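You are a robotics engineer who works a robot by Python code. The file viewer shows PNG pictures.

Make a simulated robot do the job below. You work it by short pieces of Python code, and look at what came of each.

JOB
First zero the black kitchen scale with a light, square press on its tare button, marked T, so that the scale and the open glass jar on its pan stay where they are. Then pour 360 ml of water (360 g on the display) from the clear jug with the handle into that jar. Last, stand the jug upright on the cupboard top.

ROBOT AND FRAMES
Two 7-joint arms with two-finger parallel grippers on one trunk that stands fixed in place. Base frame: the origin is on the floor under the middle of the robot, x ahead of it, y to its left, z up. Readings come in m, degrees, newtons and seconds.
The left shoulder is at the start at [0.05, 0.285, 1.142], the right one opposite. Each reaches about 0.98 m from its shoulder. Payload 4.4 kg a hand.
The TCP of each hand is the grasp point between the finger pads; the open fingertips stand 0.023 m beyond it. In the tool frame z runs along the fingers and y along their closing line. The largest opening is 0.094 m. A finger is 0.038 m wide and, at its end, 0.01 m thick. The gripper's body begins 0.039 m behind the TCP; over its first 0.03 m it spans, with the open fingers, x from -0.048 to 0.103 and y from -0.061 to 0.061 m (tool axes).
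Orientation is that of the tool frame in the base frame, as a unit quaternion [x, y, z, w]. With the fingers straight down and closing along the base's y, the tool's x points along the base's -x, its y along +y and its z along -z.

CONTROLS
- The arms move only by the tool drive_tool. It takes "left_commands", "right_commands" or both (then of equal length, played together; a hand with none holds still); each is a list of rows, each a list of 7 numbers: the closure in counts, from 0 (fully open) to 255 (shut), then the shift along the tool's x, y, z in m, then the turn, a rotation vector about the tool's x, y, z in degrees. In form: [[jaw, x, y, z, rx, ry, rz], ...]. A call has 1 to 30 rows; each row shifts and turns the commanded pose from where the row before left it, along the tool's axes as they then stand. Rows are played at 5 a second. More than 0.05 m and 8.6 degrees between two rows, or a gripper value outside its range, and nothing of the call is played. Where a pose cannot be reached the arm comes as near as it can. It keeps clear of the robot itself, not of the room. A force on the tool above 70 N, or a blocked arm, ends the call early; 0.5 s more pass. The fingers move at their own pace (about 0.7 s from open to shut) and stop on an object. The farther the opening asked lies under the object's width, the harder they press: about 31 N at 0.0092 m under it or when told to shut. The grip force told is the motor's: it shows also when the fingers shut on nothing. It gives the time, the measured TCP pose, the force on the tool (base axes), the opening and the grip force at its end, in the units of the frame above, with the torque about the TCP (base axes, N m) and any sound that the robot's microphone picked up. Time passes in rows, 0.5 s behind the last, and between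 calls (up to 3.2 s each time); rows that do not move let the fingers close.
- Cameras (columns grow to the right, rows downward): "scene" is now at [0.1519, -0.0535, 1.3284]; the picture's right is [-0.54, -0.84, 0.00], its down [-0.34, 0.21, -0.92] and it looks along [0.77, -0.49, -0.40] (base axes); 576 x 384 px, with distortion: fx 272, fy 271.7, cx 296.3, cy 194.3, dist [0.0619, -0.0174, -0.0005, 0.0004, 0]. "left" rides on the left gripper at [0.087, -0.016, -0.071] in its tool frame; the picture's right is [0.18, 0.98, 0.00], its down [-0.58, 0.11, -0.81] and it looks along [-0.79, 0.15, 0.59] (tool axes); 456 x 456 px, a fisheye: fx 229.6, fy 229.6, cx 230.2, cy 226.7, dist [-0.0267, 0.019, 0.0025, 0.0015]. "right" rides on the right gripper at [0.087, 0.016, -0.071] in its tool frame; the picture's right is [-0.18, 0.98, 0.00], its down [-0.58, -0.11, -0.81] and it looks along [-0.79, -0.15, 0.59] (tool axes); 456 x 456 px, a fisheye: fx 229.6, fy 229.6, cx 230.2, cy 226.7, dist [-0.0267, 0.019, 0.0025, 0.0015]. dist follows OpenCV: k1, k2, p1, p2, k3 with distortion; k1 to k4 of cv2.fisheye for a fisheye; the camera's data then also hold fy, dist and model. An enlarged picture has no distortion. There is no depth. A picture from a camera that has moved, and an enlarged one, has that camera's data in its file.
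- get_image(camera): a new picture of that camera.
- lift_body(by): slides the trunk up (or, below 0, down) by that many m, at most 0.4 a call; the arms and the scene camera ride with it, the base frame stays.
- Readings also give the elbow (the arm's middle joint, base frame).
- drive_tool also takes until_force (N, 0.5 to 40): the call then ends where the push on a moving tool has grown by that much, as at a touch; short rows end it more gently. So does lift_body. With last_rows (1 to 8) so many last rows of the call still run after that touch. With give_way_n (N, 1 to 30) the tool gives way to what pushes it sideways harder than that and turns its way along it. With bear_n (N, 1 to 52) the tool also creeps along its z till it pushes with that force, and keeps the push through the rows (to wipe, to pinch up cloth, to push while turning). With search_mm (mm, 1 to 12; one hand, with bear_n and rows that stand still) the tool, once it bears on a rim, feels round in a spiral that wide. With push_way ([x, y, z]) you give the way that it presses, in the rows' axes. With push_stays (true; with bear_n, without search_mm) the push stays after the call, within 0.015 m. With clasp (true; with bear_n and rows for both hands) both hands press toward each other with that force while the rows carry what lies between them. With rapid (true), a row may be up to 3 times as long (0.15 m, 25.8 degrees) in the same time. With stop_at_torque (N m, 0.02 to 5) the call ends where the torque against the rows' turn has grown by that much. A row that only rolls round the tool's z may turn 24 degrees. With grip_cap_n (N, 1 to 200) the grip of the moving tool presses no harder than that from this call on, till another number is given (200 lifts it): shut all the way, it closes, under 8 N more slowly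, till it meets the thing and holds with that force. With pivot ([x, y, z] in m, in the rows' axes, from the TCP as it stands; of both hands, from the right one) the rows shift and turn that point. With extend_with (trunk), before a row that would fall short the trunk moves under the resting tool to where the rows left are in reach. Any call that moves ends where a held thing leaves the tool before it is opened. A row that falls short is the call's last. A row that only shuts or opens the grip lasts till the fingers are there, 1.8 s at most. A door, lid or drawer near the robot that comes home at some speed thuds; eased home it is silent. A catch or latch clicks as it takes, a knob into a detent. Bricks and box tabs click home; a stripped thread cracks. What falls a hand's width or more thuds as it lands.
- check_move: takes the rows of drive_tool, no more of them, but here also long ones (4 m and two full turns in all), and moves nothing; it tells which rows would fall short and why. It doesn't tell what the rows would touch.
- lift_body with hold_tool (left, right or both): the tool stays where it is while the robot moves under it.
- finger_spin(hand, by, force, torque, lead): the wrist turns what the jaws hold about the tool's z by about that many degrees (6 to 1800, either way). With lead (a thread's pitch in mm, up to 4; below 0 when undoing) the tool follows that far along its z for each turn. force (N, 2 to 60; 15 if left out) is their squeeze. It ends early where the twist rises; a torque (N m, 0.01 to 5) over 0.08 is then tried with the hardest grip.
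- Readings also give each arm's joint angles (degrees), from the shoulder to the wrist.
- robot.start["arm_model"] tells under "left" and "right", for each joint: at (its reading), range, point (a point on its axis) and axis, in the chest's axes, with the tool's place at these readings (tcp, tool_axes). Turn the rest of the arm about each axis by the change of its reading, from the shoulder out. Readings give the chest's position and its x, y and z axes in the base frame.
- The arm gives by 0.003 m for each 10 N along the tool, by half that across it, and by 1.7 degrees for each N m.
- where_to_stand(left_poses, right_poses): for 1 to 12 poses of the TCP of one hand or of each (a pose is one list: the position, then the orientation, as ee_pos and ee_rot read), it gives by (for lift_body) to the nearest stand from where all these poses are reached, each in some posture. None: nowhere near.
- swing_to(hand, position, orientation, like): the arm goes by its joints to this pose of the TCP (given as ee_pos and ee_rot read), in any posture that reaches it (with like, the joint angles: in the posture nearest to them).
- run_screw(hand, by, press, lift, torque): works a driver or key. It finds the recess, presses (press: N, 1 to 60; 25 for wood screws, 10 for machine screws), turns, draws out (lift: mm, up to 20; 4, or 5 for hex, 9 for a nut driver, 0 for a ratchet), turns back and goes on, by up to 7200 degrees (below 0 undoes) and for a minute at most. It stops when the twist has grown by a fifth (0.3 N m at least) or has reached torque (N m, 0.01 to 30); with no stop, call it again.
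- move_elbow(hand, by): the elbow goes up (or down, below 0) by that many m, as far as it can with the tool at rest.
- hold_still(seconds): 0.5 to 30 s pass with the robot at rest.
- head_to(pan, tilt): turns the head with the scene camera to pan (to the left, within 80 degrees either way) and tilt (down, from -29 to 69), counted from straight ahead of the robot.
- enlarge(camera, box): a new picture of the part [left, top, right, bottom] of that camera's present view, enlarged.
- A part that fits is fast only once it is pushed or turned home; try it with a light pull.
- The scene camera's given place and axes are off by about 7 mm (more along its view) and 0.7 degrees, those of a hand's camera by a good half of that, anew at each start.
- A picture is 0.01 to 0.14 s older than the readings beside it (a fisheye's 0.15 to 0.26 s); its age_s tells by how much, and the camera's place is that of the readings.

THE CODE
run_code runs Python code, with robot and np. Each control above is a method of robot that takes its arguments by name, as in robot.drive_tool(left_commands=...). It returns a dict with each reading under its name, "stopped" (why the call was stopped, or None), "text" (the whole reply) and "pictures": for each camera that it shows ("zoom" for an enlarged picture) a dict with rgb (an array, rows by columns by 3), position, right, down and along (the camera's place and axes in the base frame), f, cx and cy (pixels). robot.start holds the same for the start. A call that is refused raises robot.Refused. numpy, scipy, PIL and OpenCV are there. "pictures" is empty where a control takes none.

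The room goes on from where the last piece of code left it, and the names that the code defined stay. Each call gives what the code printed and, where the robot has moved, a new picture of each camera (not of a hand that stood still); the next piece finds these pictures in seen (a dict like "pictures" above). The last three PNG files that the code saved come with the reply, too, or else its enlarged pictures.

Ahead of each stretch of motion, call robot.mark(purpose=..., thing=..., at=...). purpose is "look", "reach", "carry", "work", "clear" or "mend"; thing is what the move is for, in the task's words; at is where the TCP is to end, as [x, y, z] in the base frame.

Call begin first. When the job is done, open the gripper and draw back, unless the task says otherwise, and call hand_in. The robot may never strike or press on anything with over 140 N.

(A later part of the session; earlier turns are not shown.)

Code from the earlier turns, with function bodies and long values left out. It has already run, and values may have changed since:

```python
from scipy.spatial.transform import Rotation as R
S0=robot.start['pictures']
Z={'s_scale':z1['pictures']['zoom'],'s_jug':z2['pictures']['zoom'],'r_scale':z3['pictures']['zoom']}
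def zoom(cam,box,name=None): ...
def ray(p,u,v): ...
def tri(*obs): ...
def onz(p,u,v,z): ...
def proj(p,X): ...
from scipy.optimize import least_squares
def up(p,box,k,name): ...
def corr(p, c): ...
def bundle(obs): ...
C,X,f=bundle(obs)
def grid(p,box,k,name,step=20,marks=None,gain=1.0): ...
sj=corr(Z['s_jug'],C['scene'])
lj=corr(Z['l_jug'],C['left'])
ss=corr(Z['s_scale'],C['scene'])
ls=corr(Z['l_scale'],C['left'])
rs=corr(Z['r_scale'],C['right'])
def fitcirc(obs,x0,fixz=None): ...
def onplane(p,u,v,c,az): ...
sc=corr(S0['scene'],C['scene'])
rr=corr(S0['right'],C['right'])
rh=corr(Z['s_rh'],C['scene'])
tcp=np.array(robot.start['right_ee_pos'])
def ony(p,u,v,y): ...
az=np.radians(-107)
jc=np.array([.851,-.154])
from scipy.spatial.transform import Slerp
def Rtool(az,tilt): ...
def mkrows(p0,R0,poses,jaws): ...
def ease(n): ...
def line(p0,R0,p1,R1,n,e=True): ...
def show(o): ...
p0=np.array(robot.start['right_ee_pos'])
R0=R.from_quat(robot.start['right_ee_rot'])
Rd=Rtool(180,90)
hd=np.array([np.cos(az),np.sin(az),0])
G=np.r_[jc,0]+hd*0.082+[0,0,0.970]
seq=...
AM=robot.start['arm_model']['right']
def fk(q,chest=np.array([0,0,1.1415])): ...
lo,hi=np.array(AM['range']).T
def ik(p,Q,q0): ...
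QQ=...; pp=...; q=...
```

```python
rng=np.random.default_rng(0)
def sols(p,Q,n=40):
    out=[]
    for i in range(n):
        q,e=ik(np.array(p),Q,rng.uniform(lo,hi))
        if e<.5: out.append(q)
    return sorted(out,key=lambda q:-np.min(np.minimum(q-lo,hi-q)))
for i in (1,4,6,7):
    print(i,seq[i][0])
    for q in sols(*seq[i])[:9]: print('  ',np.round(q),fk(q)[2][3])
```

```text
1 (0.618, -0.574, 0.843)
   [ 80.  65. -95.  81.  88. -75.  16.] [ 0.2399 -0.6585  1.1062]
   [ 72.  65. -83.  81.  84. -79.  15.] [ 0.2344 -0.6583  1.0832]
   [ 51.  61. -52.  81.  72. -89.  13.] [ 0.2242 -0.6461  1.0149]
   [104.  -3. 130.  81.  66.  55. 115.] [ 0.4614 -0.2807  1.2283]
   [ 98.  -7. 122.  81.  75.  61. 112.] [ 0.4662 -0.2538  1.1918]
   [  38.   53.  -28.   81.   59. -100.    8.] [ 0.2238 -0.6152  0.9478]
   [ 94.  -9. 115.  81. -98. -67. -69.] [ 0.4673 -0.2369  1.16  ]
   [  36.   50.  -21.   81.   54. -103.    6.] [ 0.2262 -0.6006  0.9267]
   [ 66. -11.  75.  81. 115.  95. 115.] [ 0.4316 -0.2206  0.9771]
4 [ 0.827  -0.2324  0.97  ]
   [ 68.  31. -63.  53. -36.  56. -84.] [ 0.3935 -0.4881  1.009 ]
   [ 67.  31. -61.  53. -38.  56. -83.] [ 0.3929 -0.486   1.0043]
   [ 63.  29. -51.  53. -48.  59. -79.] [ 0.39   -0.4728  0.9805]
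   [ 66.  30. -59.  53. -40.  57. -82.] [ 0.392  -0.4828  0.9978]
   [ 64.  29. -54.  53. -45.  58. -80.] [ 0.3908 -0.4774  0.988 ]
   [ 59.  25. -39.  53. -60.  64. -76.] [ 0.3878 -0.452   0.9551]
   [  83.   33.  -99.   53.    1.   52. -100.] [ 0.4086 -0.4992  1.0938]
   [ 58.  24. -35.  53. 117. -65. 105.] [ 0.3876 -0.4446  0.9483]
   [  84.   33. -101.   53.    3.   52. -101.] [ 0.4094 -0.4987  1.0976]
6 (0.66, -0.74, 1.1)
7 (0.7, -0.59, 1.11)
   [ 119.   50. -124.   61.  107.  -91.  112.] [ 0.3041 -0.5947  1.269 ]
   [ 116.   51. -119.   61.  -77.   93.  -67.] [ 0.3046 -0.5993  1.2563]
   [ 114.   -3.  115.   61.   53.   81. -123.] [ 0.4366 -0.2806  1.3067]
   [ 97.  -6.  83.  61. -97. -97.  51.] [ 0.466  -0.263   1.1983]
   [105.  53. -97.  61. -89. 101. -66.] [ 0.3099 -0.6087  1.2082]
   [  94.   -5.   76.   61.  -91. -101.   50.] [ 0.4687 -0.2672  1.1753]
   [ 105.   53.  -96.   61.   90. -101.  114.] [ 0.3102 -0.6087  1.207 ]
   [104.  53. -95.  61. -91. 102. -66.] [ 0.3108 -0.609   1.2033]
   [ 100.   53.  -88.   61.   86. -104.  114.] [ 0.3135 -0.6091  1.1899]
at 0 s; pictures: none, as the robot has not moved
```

```python
q0=np.array(AM['at'])
H=np.array([.605,-.574,1.02])
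qh,e=ik(H,Rd,np.array([80,70,-85,90,-95,95,-160.]));print(qh,e)
for k in np.linspace(0,1,11):
    a,b,P=fk(q0+(qh-q0)*k);print(a,b.apply([0,0,1]),P[3])
q=qh;pp,QQ=H,Rd
for p1,Q1 in seq[:6]+[((.53,-.55,1.08),Rtool(50,10)),((.57,-.65,1.08),Rtool(40,50)),((.68,-.56,1.11),Rtool(40,95)),((.69,-.55,1.11),Rtool(40,102))]:
    for a,b in line(pp,QQ,p1,Q1,10,False): q,e=ik(a,b,q)
    pp,QQ=np.array(p1),Q1;print(np.round(q),round(e,2),fk(q)[2][3],fk(q)[2][5])
```

```text
[  86.321    68.9564  -79.503    86.0288  -91.8183   96.9594 -163.1704] 0.0010141696079860043
[ 0.3413 -0.4339  1.2438] [ 0.0001  0.0003 -1.    ] [ 0.0477 -0.6793  1.2874]
[ 0.3599 -0.4748  1.232 ] [ 0.0334  0.0731 -0.9968] [ 0.0376 -0.6893  1.2561]
[ 0.3794 -0.5116  1.2125] [ 0.06    0.1357 -0.9889] [ 0.0355 -0.697   1.2242]
[ 0.401  -0.5419  1.1868] [ 0.0772  0.1863 -0.9795] [ 0.0414 -0.7021  1.1937]
[ 0.4254 -0.5642  1.1569] [ 0.0837  0.2226 -0.9713] [ 0.0546 -0.7047  1.1662]
[ 0.4527 -0.578   1.1252] [ 0.0797  0.2424 -0.9669] [ 0.0743 -0.7047  1.1433]
[ 0.4824 -0.5839  1.0943] [ 0.067   0.2428 -0.9678] [ 0.0992 -0.7023  1.1264]
[ 0.5136 -0.5838  1.0665] [ 0.0485  0.2209 -0.9741] [ 0.1279 -0.6974  1.1166]
[ 0.545  -0.58    1.0437] [ 0.0284  0.174  -0.9843] [ 0.1586 -0.6903  1.1145]
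[ 0.5758 -0.5757  1.0277] [ 0.0109  0.1004 -0.9949] [ 0.1896 -0.681   1.1204]
[ 0.605 -0.574  1.02 ] [ 0. -0. -1.] [ 0.2191 -0.6699  1.1343]
[  74.   66.  -81.   82.  -95.   83. -164.] 0.0 [ 0.2305 -0.6616  1.0927] [ 0.618 -0.574  1.042]
[  70.   65.  -81.   81.  -97.   80. -165.] 0.0 [ 0.2333 -0.658   1.078 ] [ 0.618 -0.574  1.005]
[  78.   69.  -74.   89.  -94.   94. -161.] 0.0 [ 0.2161 -0.6702  1.1124] [ 0.6   -0.56   1.142]
[ 73.  39. -63.  60. -57.  66. -65.] 0.0 [ 0.3758 -0.5361  1.0545] [ 0.7626 -0.4431  1.1009]
[ 63.  29. -52.  53. -47.  59. -79.] 0.0 [ 0.3902 -0.4742  0.9827] [ 0.7804 -0.385   0.998 ]
[ 70.  31. -53.  57. -49.  59. -70.] 0.0 [ 0.3999 -0.4877  1.0265] [ 0.7804 -0.385   1.098 ]
[ 37.  98. -47. 103.   1.  42. -95.] 0.0 [ 0.0353 -0.7031  1.1836] [ 0.4274 -0.6722  1.1081]
[ 39.  83. -24.  88. -71.  73. -40.] 0.0 [ 0.1024 -0.7006  1.1055] [ 0.4902 -0.717   1.204 ]
[  87.   53.  -64.   67. -104.  115.  -29.] 0.0 [ 0.3188 -0.6082  1.1344] [ 0.6908 -0.551   1.2714]
[  95.   50.  -79.   63. -100.  115.  -29.] 0.0 [ 0.3332 -0.5944  1.1702] [ 0.7158 -0.5285  1.2685]
at 0 s; pictures: none, as the robot has not moved
```

```python
robot.mark(purpose='reach',thing='tare button of the kitchen scale',at=[.618,-.574,.868])
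o=robot.swing_to(hand='right',position=list(H),orientation=list(Rd.as_quat()),like=list(map(float,qh)));print(o['text'])
cp,cR=np.array(o['right_ee_pos']),R.from_quat(o['right_ee_rot'])
def go(poses,jaws,**kw):
    global cp,cR
    o=robot.drive_tool(right_commands=mkrows(cp,cR,poses,jaws),**kw)
    if o['stopped']: cp,cR=np.array(o['right_ee_pos']),R.from_quat(o['right_ee_rot'])
    else: cp,cR=np.array(poses[-1][0]),poses[-1][1]
    return o
if not o['stopped'] and np.linalg.norm(cp-H)<.01:
    o=go(line(cp,cR,[.616,-.574,.872],Rd,8),255);print(o['text'])
    zoom('right',[170,110,300,240],'r_T')
```

```text
time_s: 3.8
left_ee_pos: [0.5866, -0.0534, 1.2204]
left_ee_rot: [-0.001, 1.0, 0.0, 0.0]
left_ft_force: [0.2, -0.1, -0.2]
left_moment: [0.01, -0.01, 0.01]
left_grip_width: 0.094
left_gripper_force: 0.0
left_joint angles: [98.6, 2.9, -66.6, 74.0, 92.1, -115.2, 73.4]
left_elbow: [0.463, 0.2863, 1.2124]
right_ee_pos: [0.6052, -0.5745, 1.0201]
right_ee_rot: [0.001, 1.0, 0.0, -0.002]
right_ft_force: [-0.1, 0.0, -0.6]
right_moment: [0.02, 0.04, -0.01]
right_grip_width: 0.094
right_gripper_force: 0.1
right_joint angles: [84.2, 68.7, -76.5, 85.9, -92.7, 98.1, -163.1]
right_elbow: [0.2224, -0.6692, 1.126]
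trunk travel left (down, up): [-0.221, 0.342]
chest position: [-0.0005, 0.0013, 1.1391]
chest axes: [[1.0, 0.0, 0.0001], [0.0, 1.0, 0.0001], [-0.0001, -0.0001, 1.0]]
head pan, tilt: [-32.3, 23.5]
time_s: 5.8
left_ee_pos: [0.5866, -0.0534, 1.2203]
left_ee_rot: [-0.002, 1.0, 0.0, 0.0]
left_ft_force: [0.3, -0.3, -1.0]
left_moment: [0.02, 0.02, 0.02]
left_grip_width: 0.094
left_gripper_force: 0.1
left_joint angles: [98.5, 2.9, -66.6, 74.1, 92.1, -115.2, 73.4]
left_elbow: [0.4642, 0.2872, 1.2086]
right_ee_pos: [0.6162, -0.5717, 0.8734]
right_ee_rot: [0.001, 1.0, 0.001, 0.003]
right_ft_force: [0.1, 0.3, -0.2]
right_moment: [0.01, 0.0, 0.02]
right_grip_width: 0.0001
right_gripper_force: 22.0
right_joint angles: [73.3, 66.3, -81.7, 82.4, -95.7, 81.8, -163.9]
right_elbow: [0.2322, -0.6599, 1.0907]
right joints allow a turn about the tool's z of: [330.0, 0.0]
trunk travel left (down, up): [-0.221, 0.342]
chest position: [-0.0001, 0.0003, 1.1426]
chest axes: [[1.0, 0.0, 0.0001], [0.0, 1.0, 0.0001], [-0.0001, -0.0001, 1.0]]
head pan, tilt: [-32.3, 23.5]
at 6 s; pictures: scene, right, 017_zoom.png
```

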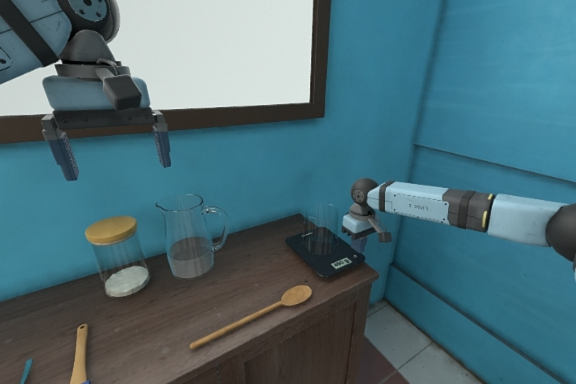

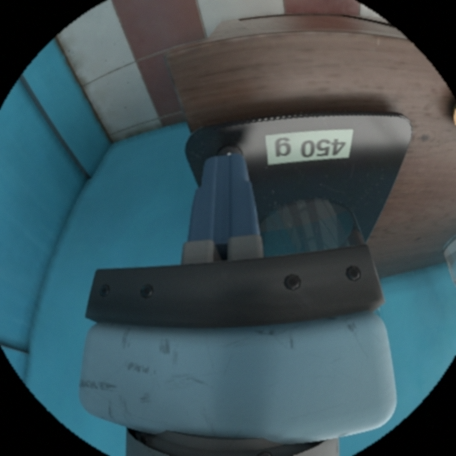

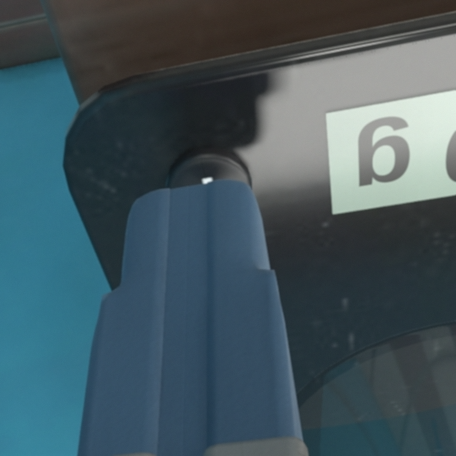

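```python
rT=corr(Z['r_T'],C['right'])
print(proj(rT,X[0]),proj(rT,X[2]),proj(rT,X[3]))
print(tri((rT,326,113),(rs,154,121),(ls,124,226),(ss,391,276)),tri((rT,332,214),(rs,162,152),(ls,142,254),(ss,370,260)))
print(onz(rT,207,179,.82),onz(rT,171,184,.82),onz(rT,248,180,.82),onz(rT,210,154,.82))
zoom('scene',[290,175,410,285],'s_press')
print(proj(corr(Z['s_press'],C['scene']),[np.array(o['right_ee_pos'])+[d,0,-.023] for d in (-.019,0,.019)]))
```

```text
[[209.8236 208.9223]] [[326.2163 226.4025]] [[321.2443 129.0814]]
(array([ 0.611 , -0.5493,  0.817 ]), [0.002065901241120416, 0.0007914261790803845, 0.0007630340675759678, 0.0007547917531033954]) (array([ 0.6342, -0.5497,  0.818 ]), [0.001925967911253225, 0.0017290470317783114, 0.0007207215965930158, 0.0011069010559528667])
[ 0.6166 -0.5736  0.82  ] [ 0.6164 -0.581   0.82  ] [ 0.6184 -0.5655  0.82  ] [ 0.6111 -0.5719  0.82  ]
[[330.7559 271.0333]
 [314.5755 259.4143]
 [298.9691 248.2075]]
at 6 s; pictures: 019_zoom.png
```

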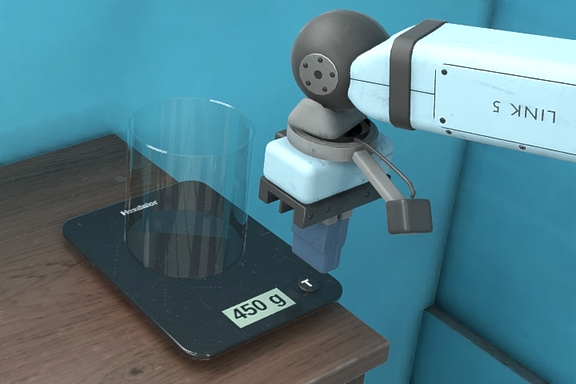

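```python
robot.mark(purpose='work',thing='tare button of the kitchen scale',at=[.617,-.574,.842])
zs=[.867,.862,.857,.853,.850]+list(np.arange(.849,.8335,-.001))
poses=[((.617,-.5745,z),Rd) for z in zs]
rows=mkrows(cp,cR,poses,255)+[[255,0,0,0,0,0,0],[255,0,0,-.006,0,0,0],[255,0,0,-.014,0,0,0],[255,0,0,-.014,0,0,0]]
o=robot.drive_tool(right_commands=rows,until_force=2.5,last_rows=4);print(o['text'])
cp,cR=np.array(o['right_ee_pos']),R.from_quat(o['right_ee_rot'])
zoom('scene',[270,190,380,290],'s_after')
```

```text
time_s: 10.7
left_ee_pos: [0.5866, -0.0532, 1.2203]
left_ee_rot: [-0.002, 1.0, 0.0, 0.0]
left_ft_force: [0.7, -0.3, -0.3]
left_moment: [0.04, -0.01, -0.02]
left_grip_width: 0.094
left_gripper_force: 0.0
left_joint angles: [98.5, 2.9, -66.6, 74.0, 92.1, -115.2, 73.4]
left_elbow: [0.4642, 0.2872, 1.2086]
right_ee_pos: [0.6183, -0.5751, 0.8767]
right_ee_rot: [0.001, 1.0, 0.0, 0.004]
right_ft_force: [0.7, 0.0, 0.0]
right_moment: [0.01, 0.0, 0.0]
right_grip_width: 0.0001
right_gripper_force: 22.7
right_joint angles: [73.1, 66.4, -80.9, 82.2, -95.9, 82.3, -164.2]
right_elbow: [0.2295, -0.6632, 1.0872]
right joints allow a turn about the tool's z of: [330.0, 0.0]
a touch in row 16; it went on from row 22
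trunk travel left (down, up): [-0.221, 0.342]
chest position: [-0.0, 0.0005, 1.1426]
chest axes: [[1.0, 0.0, 0.0001], [0.0, 1.0, -0.0001], [-0.0001, 0.0001, 1.0]]
head pan, tilt: [-32.3, 23.5]
heard: click
at 11 s; pictures: scene, right, 021_zoom.png
```

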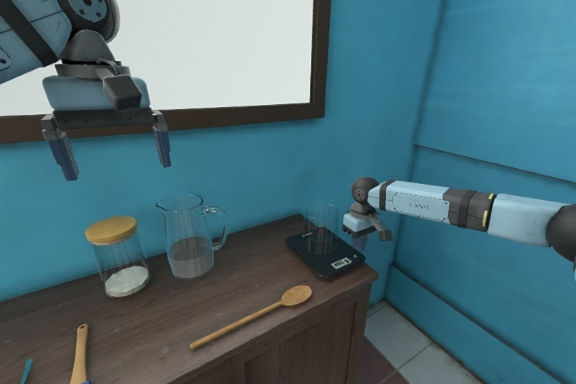

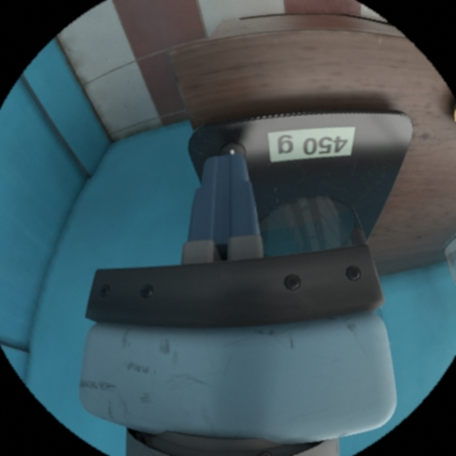

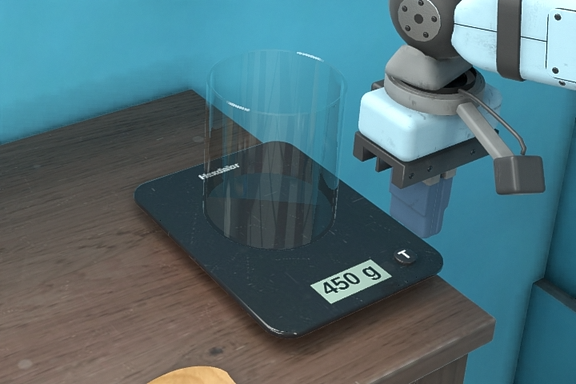

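```python
o=robot.hold_still(seconds=1.0);print(o['time_s'])
zoom('scene',[270,190,380,290],'s_after')
```

```text
11.7
at 12 s; pictures: scene, 024_zoom.png
```

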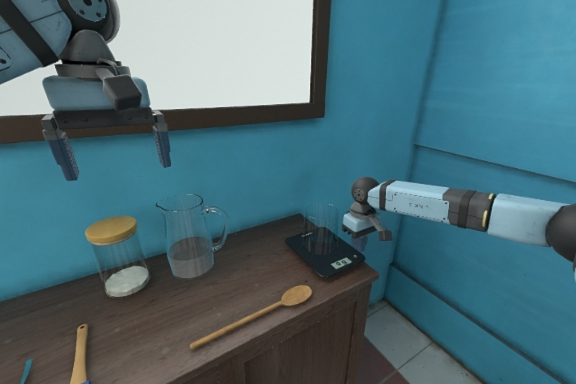

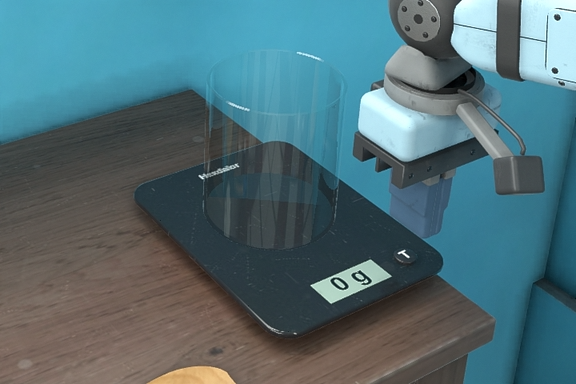

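```python
JAR=np.array([.7272,-.5188]);JZ=.943;JR=.055
def boxpts(x,y,z,n=5): return np.array(np.meshgrid(np.linspace(*x,n),np.linspace(*y,n),np.linspace(*z,n))).reshape(3,-1).T
HP=np.vstack([boxpts((-.02,.02),(-.045,.045),(-.039,.023)),boxpts((-.023,.032),(-.061,.061),(-.095,-.039)),boxpts((-.042,.042),(-.035,.035),(-.21,-.055)),boxpts((.06,.11),(-.005,.04),(-.1,-.05))])
def djar(P):
    dr=np.linalg.norm(P[:,:2]-JAR,axis=1)-JR;dz=P[:,2]-JZ
    return np.min(np.where((dr>0)&(dz>0),np.hypot(dr,dz),np.maximum(dr,dz)))
def bez(Ps,t):
    Ps=[np.array(p,float) for p in Ps]
    while len(Ps)>1: Ps=[a+(b-a)*t for a,b in zip(Ps,Ps[1:])]
    return Ps[0]
PG=np.r_[jc,0]+hd*.155+[0,0,1.0]
n=26;poses=[]
sl=Slerp([0,1],R.concatenate([cR,Rtool(73,14)]))
for i,t in enumerate(ease(n)):
    k=np.clip((i+1-2)/(n-2),0,1);k=3*k**2-2*k**3;k=.75*k+.25*np.clip((i+1-2)/(n-2),0,1)
    poses.append((bez([cp,cp+[-.04,0,.17],[.70,-.40,1.04],PG],t),sl(k)))
jaws=list(np.interp(np.arange(n),[0,6,16,n],[255,255,90,90]))
rows=mkrows(cp,cR,poses,jaws);A=np.array(rows)
print(np.linalg.norm(A[:,1:4],axis=1).max(),np.linalg.norm(A[:,4:],axis=1).max())
q=np.array(o['right_joint angles'])
for p,Q in poses:
    q,e=ik(p,Q,q);P=fk(q)[2];fa=np.linspace(P[3],P[5],20)
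    print(p,round(djar(Q.apply(HP)+p),3),round(djar(fa)-.052,3),np.round(q))
print(robot.check_move(right_commands=rows)['text'])
```

```text
0.025528313812298503 7.102433366608699
[ 0.6178 -0.5751  0.8789] 0.016 0.068 [  73.   66.  -81.   82.  -96.   83. -164.]
[ 0.6164 -0.575   0.8851] 0.017 0.074 [  73.   67.  -80.   83.  -96.   83. -164.]
[ 0.6145 -0.5744  0.8948] 0.02 0.082 [  74.   67.  -80.   83.  -95.   85. -163.]
[ 0.6126 -0.573   0.9071] 0.027 0.093 [  75.   67.  -79.   83.  -93.   87. -162.]
[ 0.6111 -0.5704  0.9212] 0.036 0.105 [  75.   67.  -78.   82.  -90.   89. -160.]
[ 0.6105 -0.5661  0.9363] 0.035 0.117 [  76.   67.  -77.   81.  -88.   92. -157.]
[ 0.6113 -0.5598  0.9516] 0.033 0.128 [  77.   66.  -76.   80.  -84.   94. -154.]
[ 0.6139 -0.5512  0.9665] 0.03 0.138 [  77.   65.  -75.   79.  -81.   97. -150.]
[ 0.6185 -0.5403  0.9802] 0.032 0.146 [  78.   64.  -73.   77.  -77.   98. -145.]
[ 0.6251 -0.527   0.9924] 0.037 0.151 [  78.   63.  -72.   76.  -74.  100. -140.]
[ 0.634  -0.5115  1.0027] 0.041 0.154 [  78.   61.  -71.   74.  -70.  100. -134.]
[ 0.6448 -0.4941  1.011 ] 0.045 0.154 [  78.   59.  -70.   72.  -66.  100. -128.]
[ 0.6574 -0.4753  1.0171] 0.047 0.15 [  78.   57.  -69.   70.  -62.   99. -122.]
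[ 0.6714 -0.4555  1.0211] 0.05 0.144 [  77.   55.  -68.   68.  -59.   97. -117.]
[ 0.6865 -0.4353  1.0232] 0.056 0.135 [  76.   53.  -67.   66.  -56.   94. -111.]
[ 0.7022 -0.4152  1.0236] 0.065 0.125 [  76.   51.  -66.   65.  -53.   91. -106.]
[ 0.7181 -0.3957  1.0225] 0.069 0.114 [  75.   49.  -65.   63.  -51.   88. -101.]
[ 0.7337 -0.3774  1.0203] 0.064 0.102 [ 74.  47. -64.  62. -49.  84. -97.]
[ 0.7486 -0.3605  1.0174] 0.065 0.091 [ 73.  45. -63.  60. -47.  80. -93.]
[ 0.7624 -0.3455  1.014 ] 0.068 0.08 [ 72.  43. -63.  59. -46.  77. -90.]
[ 0.7747 -0.3325  1.0105] 0.067 0.07 [ 71.  42. -62.  59. -45.  73. -87.]
[ 0.7853 -0.3218  1.0072] 0.066 0.061 [ 70.  40. -61.  58. -44.  70. -84.]
[ 0.7939 -0.3133  1.0043] 0.062 0.054 [ 69.  39. -61.  58. -43.  67. -82.]
[ 0.8003 -0.3072  1.002 ] 0.061 0.048 [ 69.  39. -60.  57. -42.  64. -80.]
[ 0.8043 -0.3035  1.0005] 0.06 0.044 [ 68.  38. -60.  58. -42.  62. -79.]
[ 0.8057 -0.3022  1.    ] 0.058 0.041 [ 67.  38. -59.  58. -42.  61. -78.]
every row is in reach
at 12 s; pictures: scene
```

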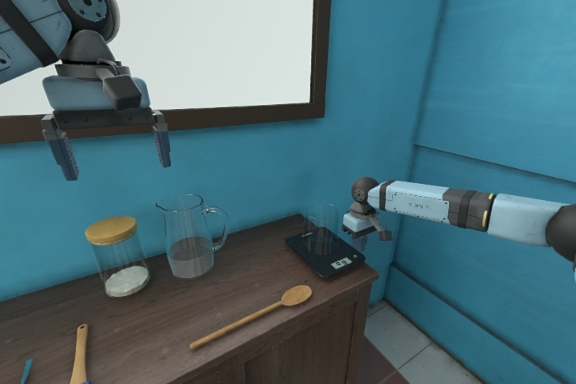

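```python
robot.mark(purpose='reach',thing='clear jug with the handle',at=list(np.r_[jc,0]+hd*.078+[0,0,.967]))
o=go(poses,jaws);print(o['text'])
zoom('right',[130,20,340,230],'r_jug')
zoom('scene',[140,150,380,310],'s_pg')
```

```text
time_s: 17.4
left_ee_pos: [0.5866, -0.0531, 1.2203]
left_ee_rot: [-0.002, 1.0, 0.0, 0.0]
left_ft_force: [0.7, -0.4, -0.6]
left_moment: [0.03, 0.02, 0.01]
left_grip_width: 0.094
left_gripper_force: 0.0
left_joint angles: [98.5, 2.9, -66.6, 74.0, 92.1, -115.2, 73.4]
left_elbow: [0.4674, 0.2878, 1.2118]
right_ee_pos: [0.8045, -0.2996, 0.997]
right_ee_rot: [0.633, 0.468, 0.493, -0.37]
right_ft_force: [-0.3, -0.5, -0.7]
right_moment: [0.06, -0.02, 0.01]
right_grip_width: 0.0609
right_gripper_force: 0.0
right_joint angles: [69.3, 39.2, -64.1, 58.2, -37.3, 60.0, -79.2]
right_elbow: [0.3683, -0.5328, 1.0305]
right joints allow a turn about the tool's z of: [280.0, -100.0]
trunk travel left (down, up): [-0.221, 0.342]
chest position: [-0.0, 0.0005, 1.1423]
chest axes: [[1.0, 0.0, 0.0], [0.0, 1.0, -0.0001], [0.0, 0.0001, 1.0]]
head pan, tilt: [-32.3, 23.5]
at 17 s; pictures: scene, right, 029_zoom.png, 030_zoom.png
```

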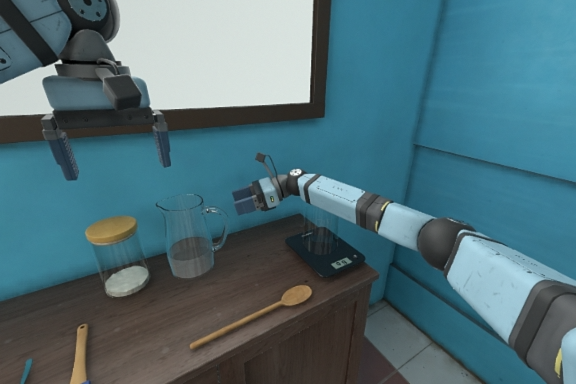

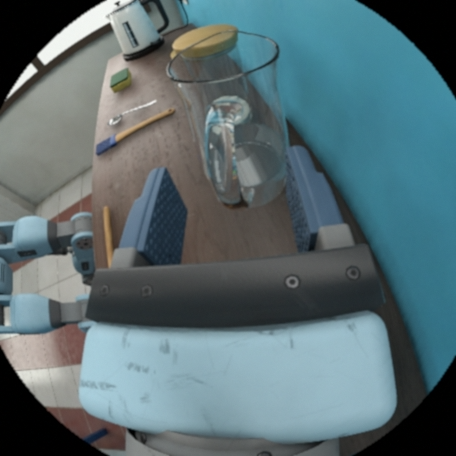

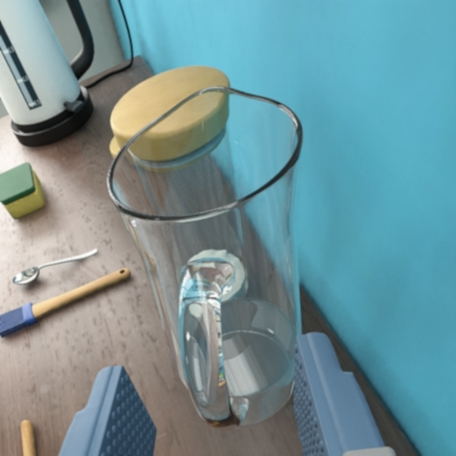

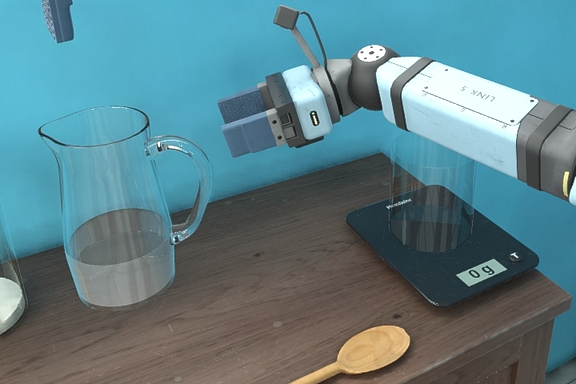

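```python
rj=corr(Z['r_jug'],C['right'])
HC=np.array([(0.049,0.977),(0.060,0.981),(0.071,0.981),(0.086,0.973),(0.098,0.956),(0.1037,0.931),(0.098,0.903),(0.089,0.882),(0.075,0.862),(0.06,0.858)])
th=np.linspace(0,2*np.pi,40)
M=np.vstack([np.c_[jc[0]+.05*np.cos(th),jc[1]+.05*np.sin(th),th*0+1.011],[np.r_[jc,0]+hd*r_+[0,0,z_] for r_,z_ in HC],[np.r_[jc,1.011]-hd*.0625]])
grid(Z['r_jug'],(95,75,325,440),3,'a.png',marks=proj(rj,M))
print('rim',fitcirc([(sj,[(225,95),(265,91),(300,78),(321,58),(310,42),(280,34),(245,35)]),(lj,[(271,315),(300,324),(325,339),(250,409),(280,414)]),(rj,[(109,180),(122,208),(170,219),(230,207),(280,175),(300,135),(285,108),(122,150)])],[.85,-.17,1.0,.05]))
```

```text
rim (array([ 0.8509, -0.1538,  1.0102,  0.05  ]), array([-0.8,  0.2, -1.1, -1.1, -1.7,  0.7,  2.3,  0.7,  0.6,  0.1, -0.2,
       -1.3, -0.1,  0.6,  0.5,  1.2,  0.6, -0.5, -0.7, -0.1,  0. ]))
at 17 s; pictures: a.png
```

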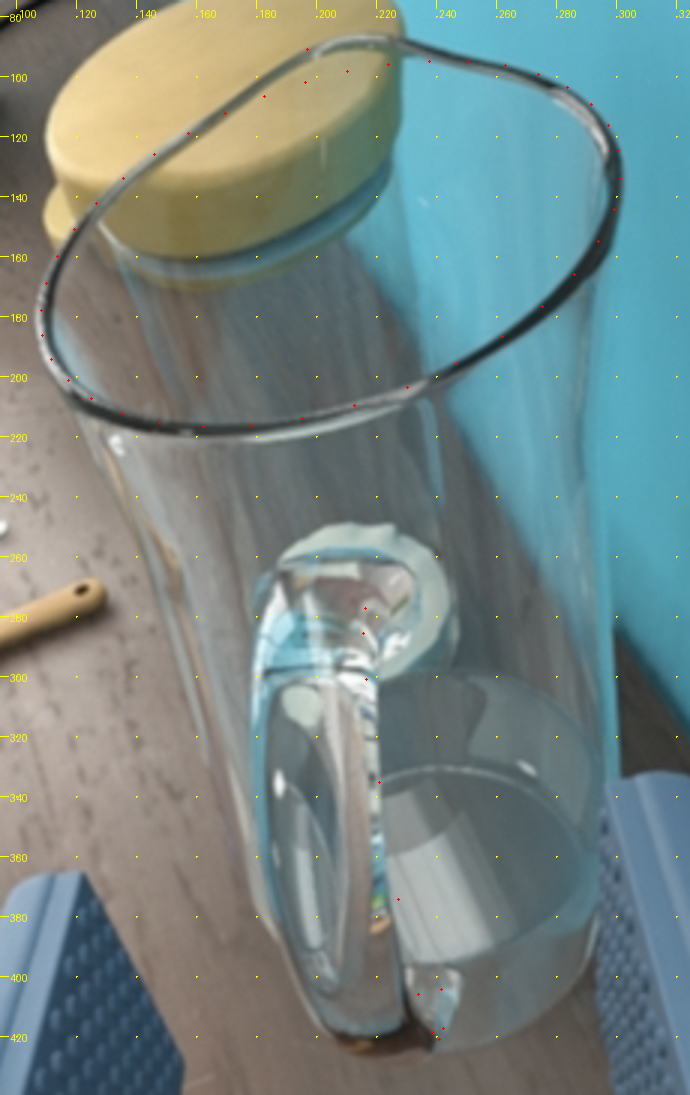

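```python
for a in (-110,-111,-112,-113,-114):
    h=np.array([np.cos(np.radians(a)),np.sin(np.radians(a)),0])
    print(a,np.round(proj(rj,[np.r_[jc,0]+h*r_+[0,0,z_+.003] for r_,z_ in HC]+[np.r_[jc,1.0102]-h*.0625])).tolist())
print(Z['r_jug']['f'],rj['position'])
az=np.radians(-112);hd=np.array([np.cos(az),np.sin(az),0])
OUT=np.array([onplane(sj,*q,jc,az) for q in [(326,83),(340,79),(355,77),(380,84),(400,100),(413,117),(418,140),(417,160),(412,180),(404,200),(395,218),(380,235),(362,243)]])
INN=np.array([onplane(sj,*q,jc,az) for q in [(328,112),(345,101),(360,99),(380,107),(395,125),(400,145),(396,168),(388,193),(378,209),(358,214)]])
print(OUT,INN)
print('spout',tri((sj,154,71),(lj,362,396),(rj,214,86)))
sp=corr(Z['s_pg'],C['scene']);Pm=np.array(o['right_ee_pos']);Rm=R.from_quat(o['right_ee_rot'])
grid(Z['s_pg'],(130,60,340,200),4,'a.png',marks=proj(sp,Pm+Rm.apply([[x,y,z] for x in(-.019,.019) for y in (.0305,-.0305,-.0405) for z in (.023,-.027)])))
```

```text
-110 [[211.0, 273.0], [209.0, 282.0], [208.0, 298.0], [211.0, 332.0], [217.0, 372.0], [224.0, 404.0], [231.0, 418.0], [235.0, 420.0], [237.0, 416.0], [238.0, 403.0], [203.0, 92.0]]
-111 [[209.0, 274.0], [207.0, 282.0], [206.0, 298.0], [208.0, 333.0], [214.0, 372.0], [221.0, 405.0], [228.0, 418.0], [233.0, 420.0], [236.0, 416.0], [236.0, 403.0], [205.0, 91.0]]
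-112 [[207.0, 274.0], [205.0, 282.0], [204.0, 298.0], [205.0, 333.0], [211.0, 373.0], [219.0, 405.0], [226.0, 418.0], [231.0, 420.0], [234.0, 416.0], [235.0, 403.0], [207.0, 91.0]]
-113 [[206.0, 274.0], [203.0, 283.0], [201.0, 299.0], [202.0, 333.0], [208.0, 373.0], [216.0, 405.0], [224.0, 418.0], [229.0, 420.0], [233.0, 416.0], [234.0, 403.0], [208.0, 90.0]]
-114 [[204.0, 274.0], [201.0, 283.0], [199.0, 299.0], [200.0, 334.0], [205.0, 373.0], [213.0, 405.0], [221.0, 418.0], [227.0, 420.0], [231.0, 416.0], [233.0, 403.0], [210.0, 90.0]]
312.4 [ 0.8069 -0.352   1.0979]
[[0.0499 0.9903]
 [0.06   0.9928]
 [0.0706 0.9936]
 [0.0877 0.9865]
 [0.1008 0.9721]
 [0.1089 0.957 ]
 [0.1109 0.9369]
 [0.1087 0.9193]
 [0.1035 0.9018]
 [0.0959 0.8842]
 [0.0876 0.8683]
 [0.0748 0.8537]
 [0.0604 0.8477]] [[0.0485 0.9663]
 [0.0615 0.9745]
 [0.0723 0.9753]
 [0.0858 0.9674]
 [0.0952 0.9513]
 [0.0973 0.9337]
 [0.0925 0.9137]
 [0.0845 0.8919]
 [0.0756 0.878 ]
 [0.0602 0.8751]]
spout (array([ 0.8775, -0.0949,  1.0074]), [0.0002725707554368658, 0.003524468006090862, 0.0034909506486748352])
at 17 s; pictures: a.png
```

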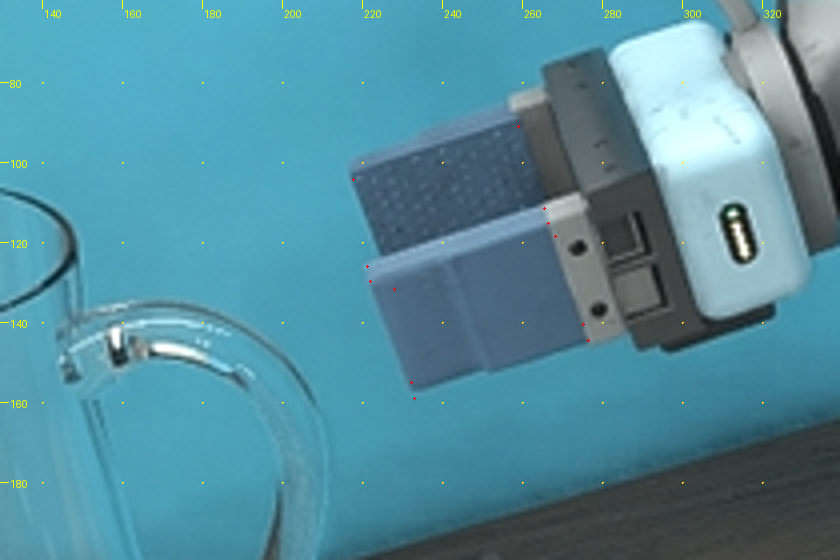

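```python
az=np.radians(-113);hd=np.array([np.cos(az),np.sin(az),0])
def sync(sec=.5):
    global cp,cR
    o=robot.hold_still(seconds=sec);cp,cR=np.array(o['right_ee_pos']),R.from_quat(o['right_ee_rot']);return o
o0=sync();show(o0)
G=np.r_[jc,0]+hd*.084+[0,0,.968];RG=Rtool(67,10)
robot.mark(purpose='reach',thing='clear jug with the handle',at=list(G))
sl=Slerp([0,1],R.concatenate([cR,RG]))
poses=[(bez([cp,G+hd*.035+[0,0,.006],G],t),sl(min(1,t*1.4))) for t in ease(9)]
o=go(poses,90);show(o);print(G,(R.from_quat(o['right_ee_rot'])*RG.inv()).as_rotvec(degrees=True))
zoom('right',[130,40,340,280],'r_g')
zoom('scene',[140,150,380,310],'s_g')
```

```text
None {'time_s': 17.9, 'right_ee_pos': [0.8046, -0.2993, 0.9974], 'right_ee_rot': [0.633, 0.469, 0.493, -0.369], 'right_ft_force': [0.3, 0.1, -1.0], 'right_mean force': [-0.17, 0.08, -0.06], 'right_moment': [0.01, -0.01, -0.03], 'right_grip_width': 0.0609, 'right_gripper_force': 0.0, 'right_joint angles': [69.4, 39.2, -64.1, 58.3, -37.4, 59.9, -79.1], 'right_elbow': [0.3694, -0.5373, 1.0299], 'chest position': [-0.0, 0.0003, 1.1424]}
None {'time_s': 19.9, 'right_ee_pos': [0.8179, -0.2312, 0.9667], 'right_ee_rot': [0.638, 0.424, 0.537, -0.353], 'right_ft_force': [-0.4, -0.1, -0.5], 'right_moment': [-0.03, 0.01, 0.01], 'right_grip_width': 0.0609, 'right_gripper_force': 0.1, 'right_joint angles': [65.7, 34.8, -64.1, 61.2, -36.7, 45.9, -80.4], 'right_elbow': [0.3752, -0.5105, 1.0021], "right joints allow a turn about the tool's z of": [290.0, -100.0], 'chest position': [-0.0, 0.0004, 1.1428]}
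[ 0.8182 -0.2313  0.968 ] [-0.1232 -0.2557 -0.0237]
at 20 s; pictures: scene, right, 034_zoom.png, 035_zoom.png
```

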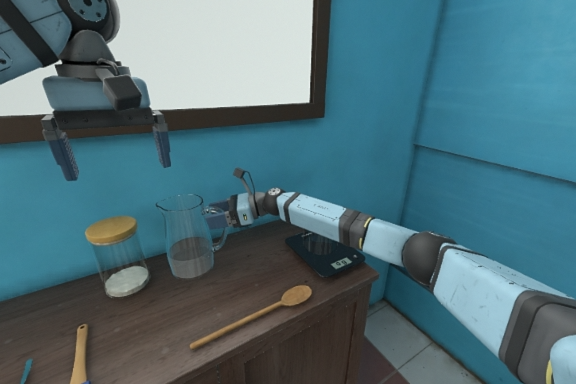

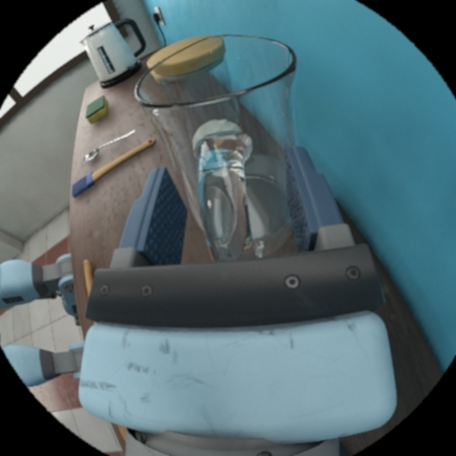

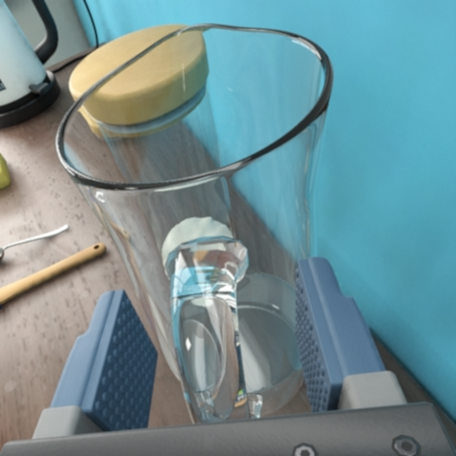

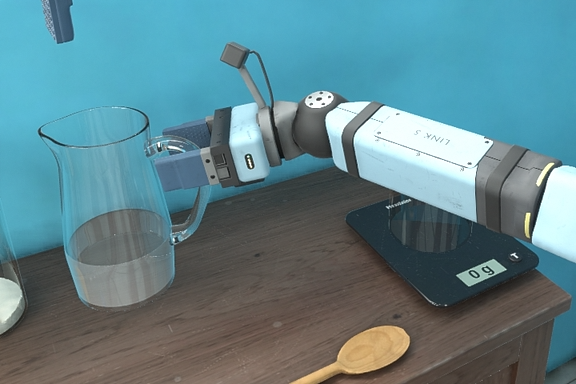

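```python
G2=G+[0,0,.002]
o=go([(G2,RG)]*6,[130,170,200,230,255,255]);show(o)
oG=o;PICG=robot.get_image(camera='right')['pictures']['right']
robot.mark(purpose='carry',thing='clear jug with the handle',at=[.60,-.63,1.08])
if 0.01<o['right_grip_width']<0.035:
    o=go(line(cp,cR,cp+[0,0,.025],cR,7)+[(cp+[0,0,.025],cR)]*3,255);show(o)
    print((R.from_quat(o['right_ee_rot']).inv()*RG).as_rotvec(degrees=True))
zoom('right',[130,40,340,280],'r_l')
zoom('scene',[140,150,380,310],'s_l')
```

```text
None {'time_s': 21.6, 'right_ee_pos': [0.8179, -0.2319, 0.9691], 'right_ee_rot': [0.639, 0.424, 0.537, -0.353], 'right_ft_force': [-0.2, -0.4, -0.5], 'right_mean force': [-1.04, -0.16, -0.27], 'right_moment': [-0.01, 0.03, 0.0], 'right_grip_width': 0.026, 'right_gripper_force': 31.1, 'right_joint angles': [65.8, 34.9, -64.1, 61.4, -36.8, 45.9, -80.2], 'right_elbow': [0.3783, -0.5085, 1.0049], "right joints allow a turn about the tool's z of": [290.0, -100.0], 'chest position': [-0.0, 0.0004, 1.1428]}
None {'time_s': 24.5, 'right_ee_pos': [0.8179, -0.2317, 0.9952], 'right_ee_rot': [0.644, 0.424, 0.532, -0.35], 'right_ft_force': [0.6, 0.4, -11.2], 'right_mean force': [0.54, 0.8, -11.22], 'right_moment': [-0.34, 0.14, -0.01], 'right_grip_width': 0.0223, 'right_gripper_force': 31.4, 'right_joint angles': [68.3, 36.0, -65.3, 63.1, -38.1, 45.5, -76.3], 'right_elbow': [0.3794, -0.5207, 1.02], "right joints allow a turn about the tool's z of": [290.0, -100.0], 'chest position': [0.0009, -0.0009, 1.1414]}
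[ 0.2939  0.8934 -0.0346]
at 24 s; pictures: scene, right, 040_zoom.png, 041_zoom.png
```

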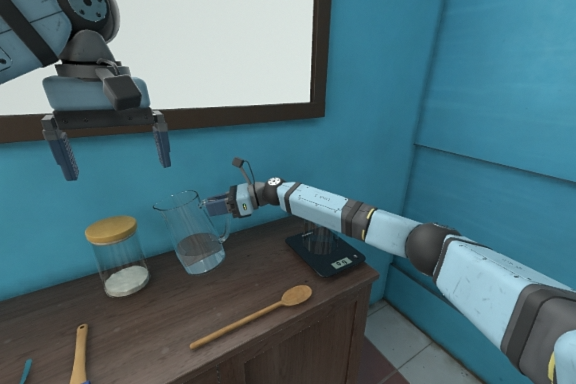

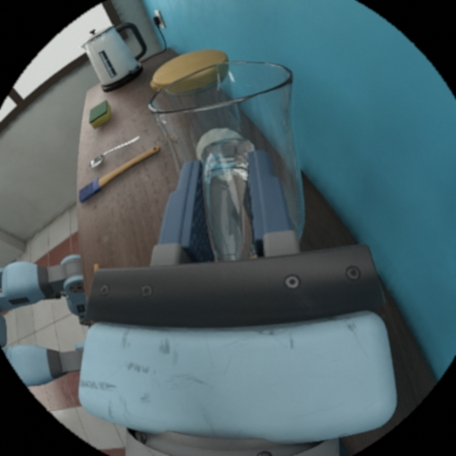

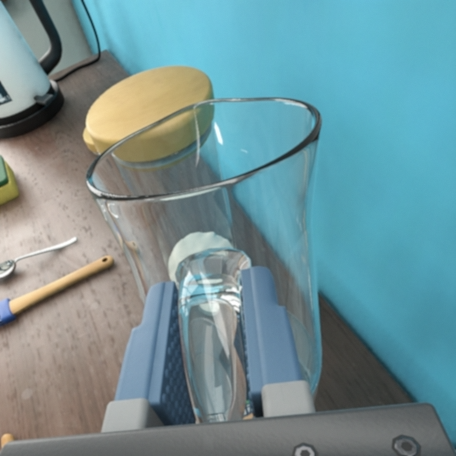

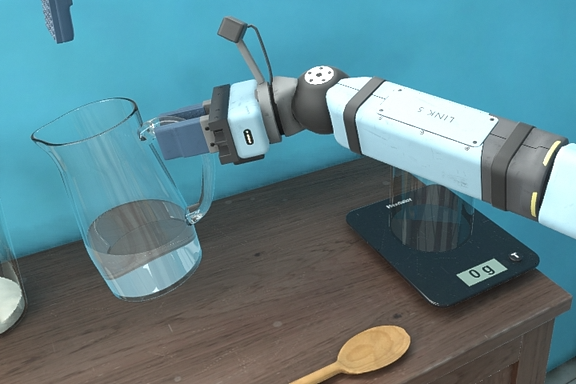

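```python
zoom('scene',[140,180,245,285],'s_t');zoom('left',[75,115,205,245],'l_t');zoom('right',[130,40,340,280],'r_t')
grid(Z['s_t'],(130,15,440,360),3,'a.png');grid(Z['l_t'],(120,70,420,400),3,'b.png');grid(Z['r_t'],(70,80,340,430),3,'c.png')
for k in ('s_t','l_t','r_t','r_g'): print(Z[k]['f'],Z[k]['position'])
```

```text
1000.5 [ 0.1535 -0.0538  1.3281]
574.4 [ 0.5026 -0.0695  1.2905]
312.2 [ 0.8118 -0.2895  1.0928]
312.2 [ 0.8115 -0.2898  1.0645]
at 24 s; pictures: a.png, b.png, c.png
```

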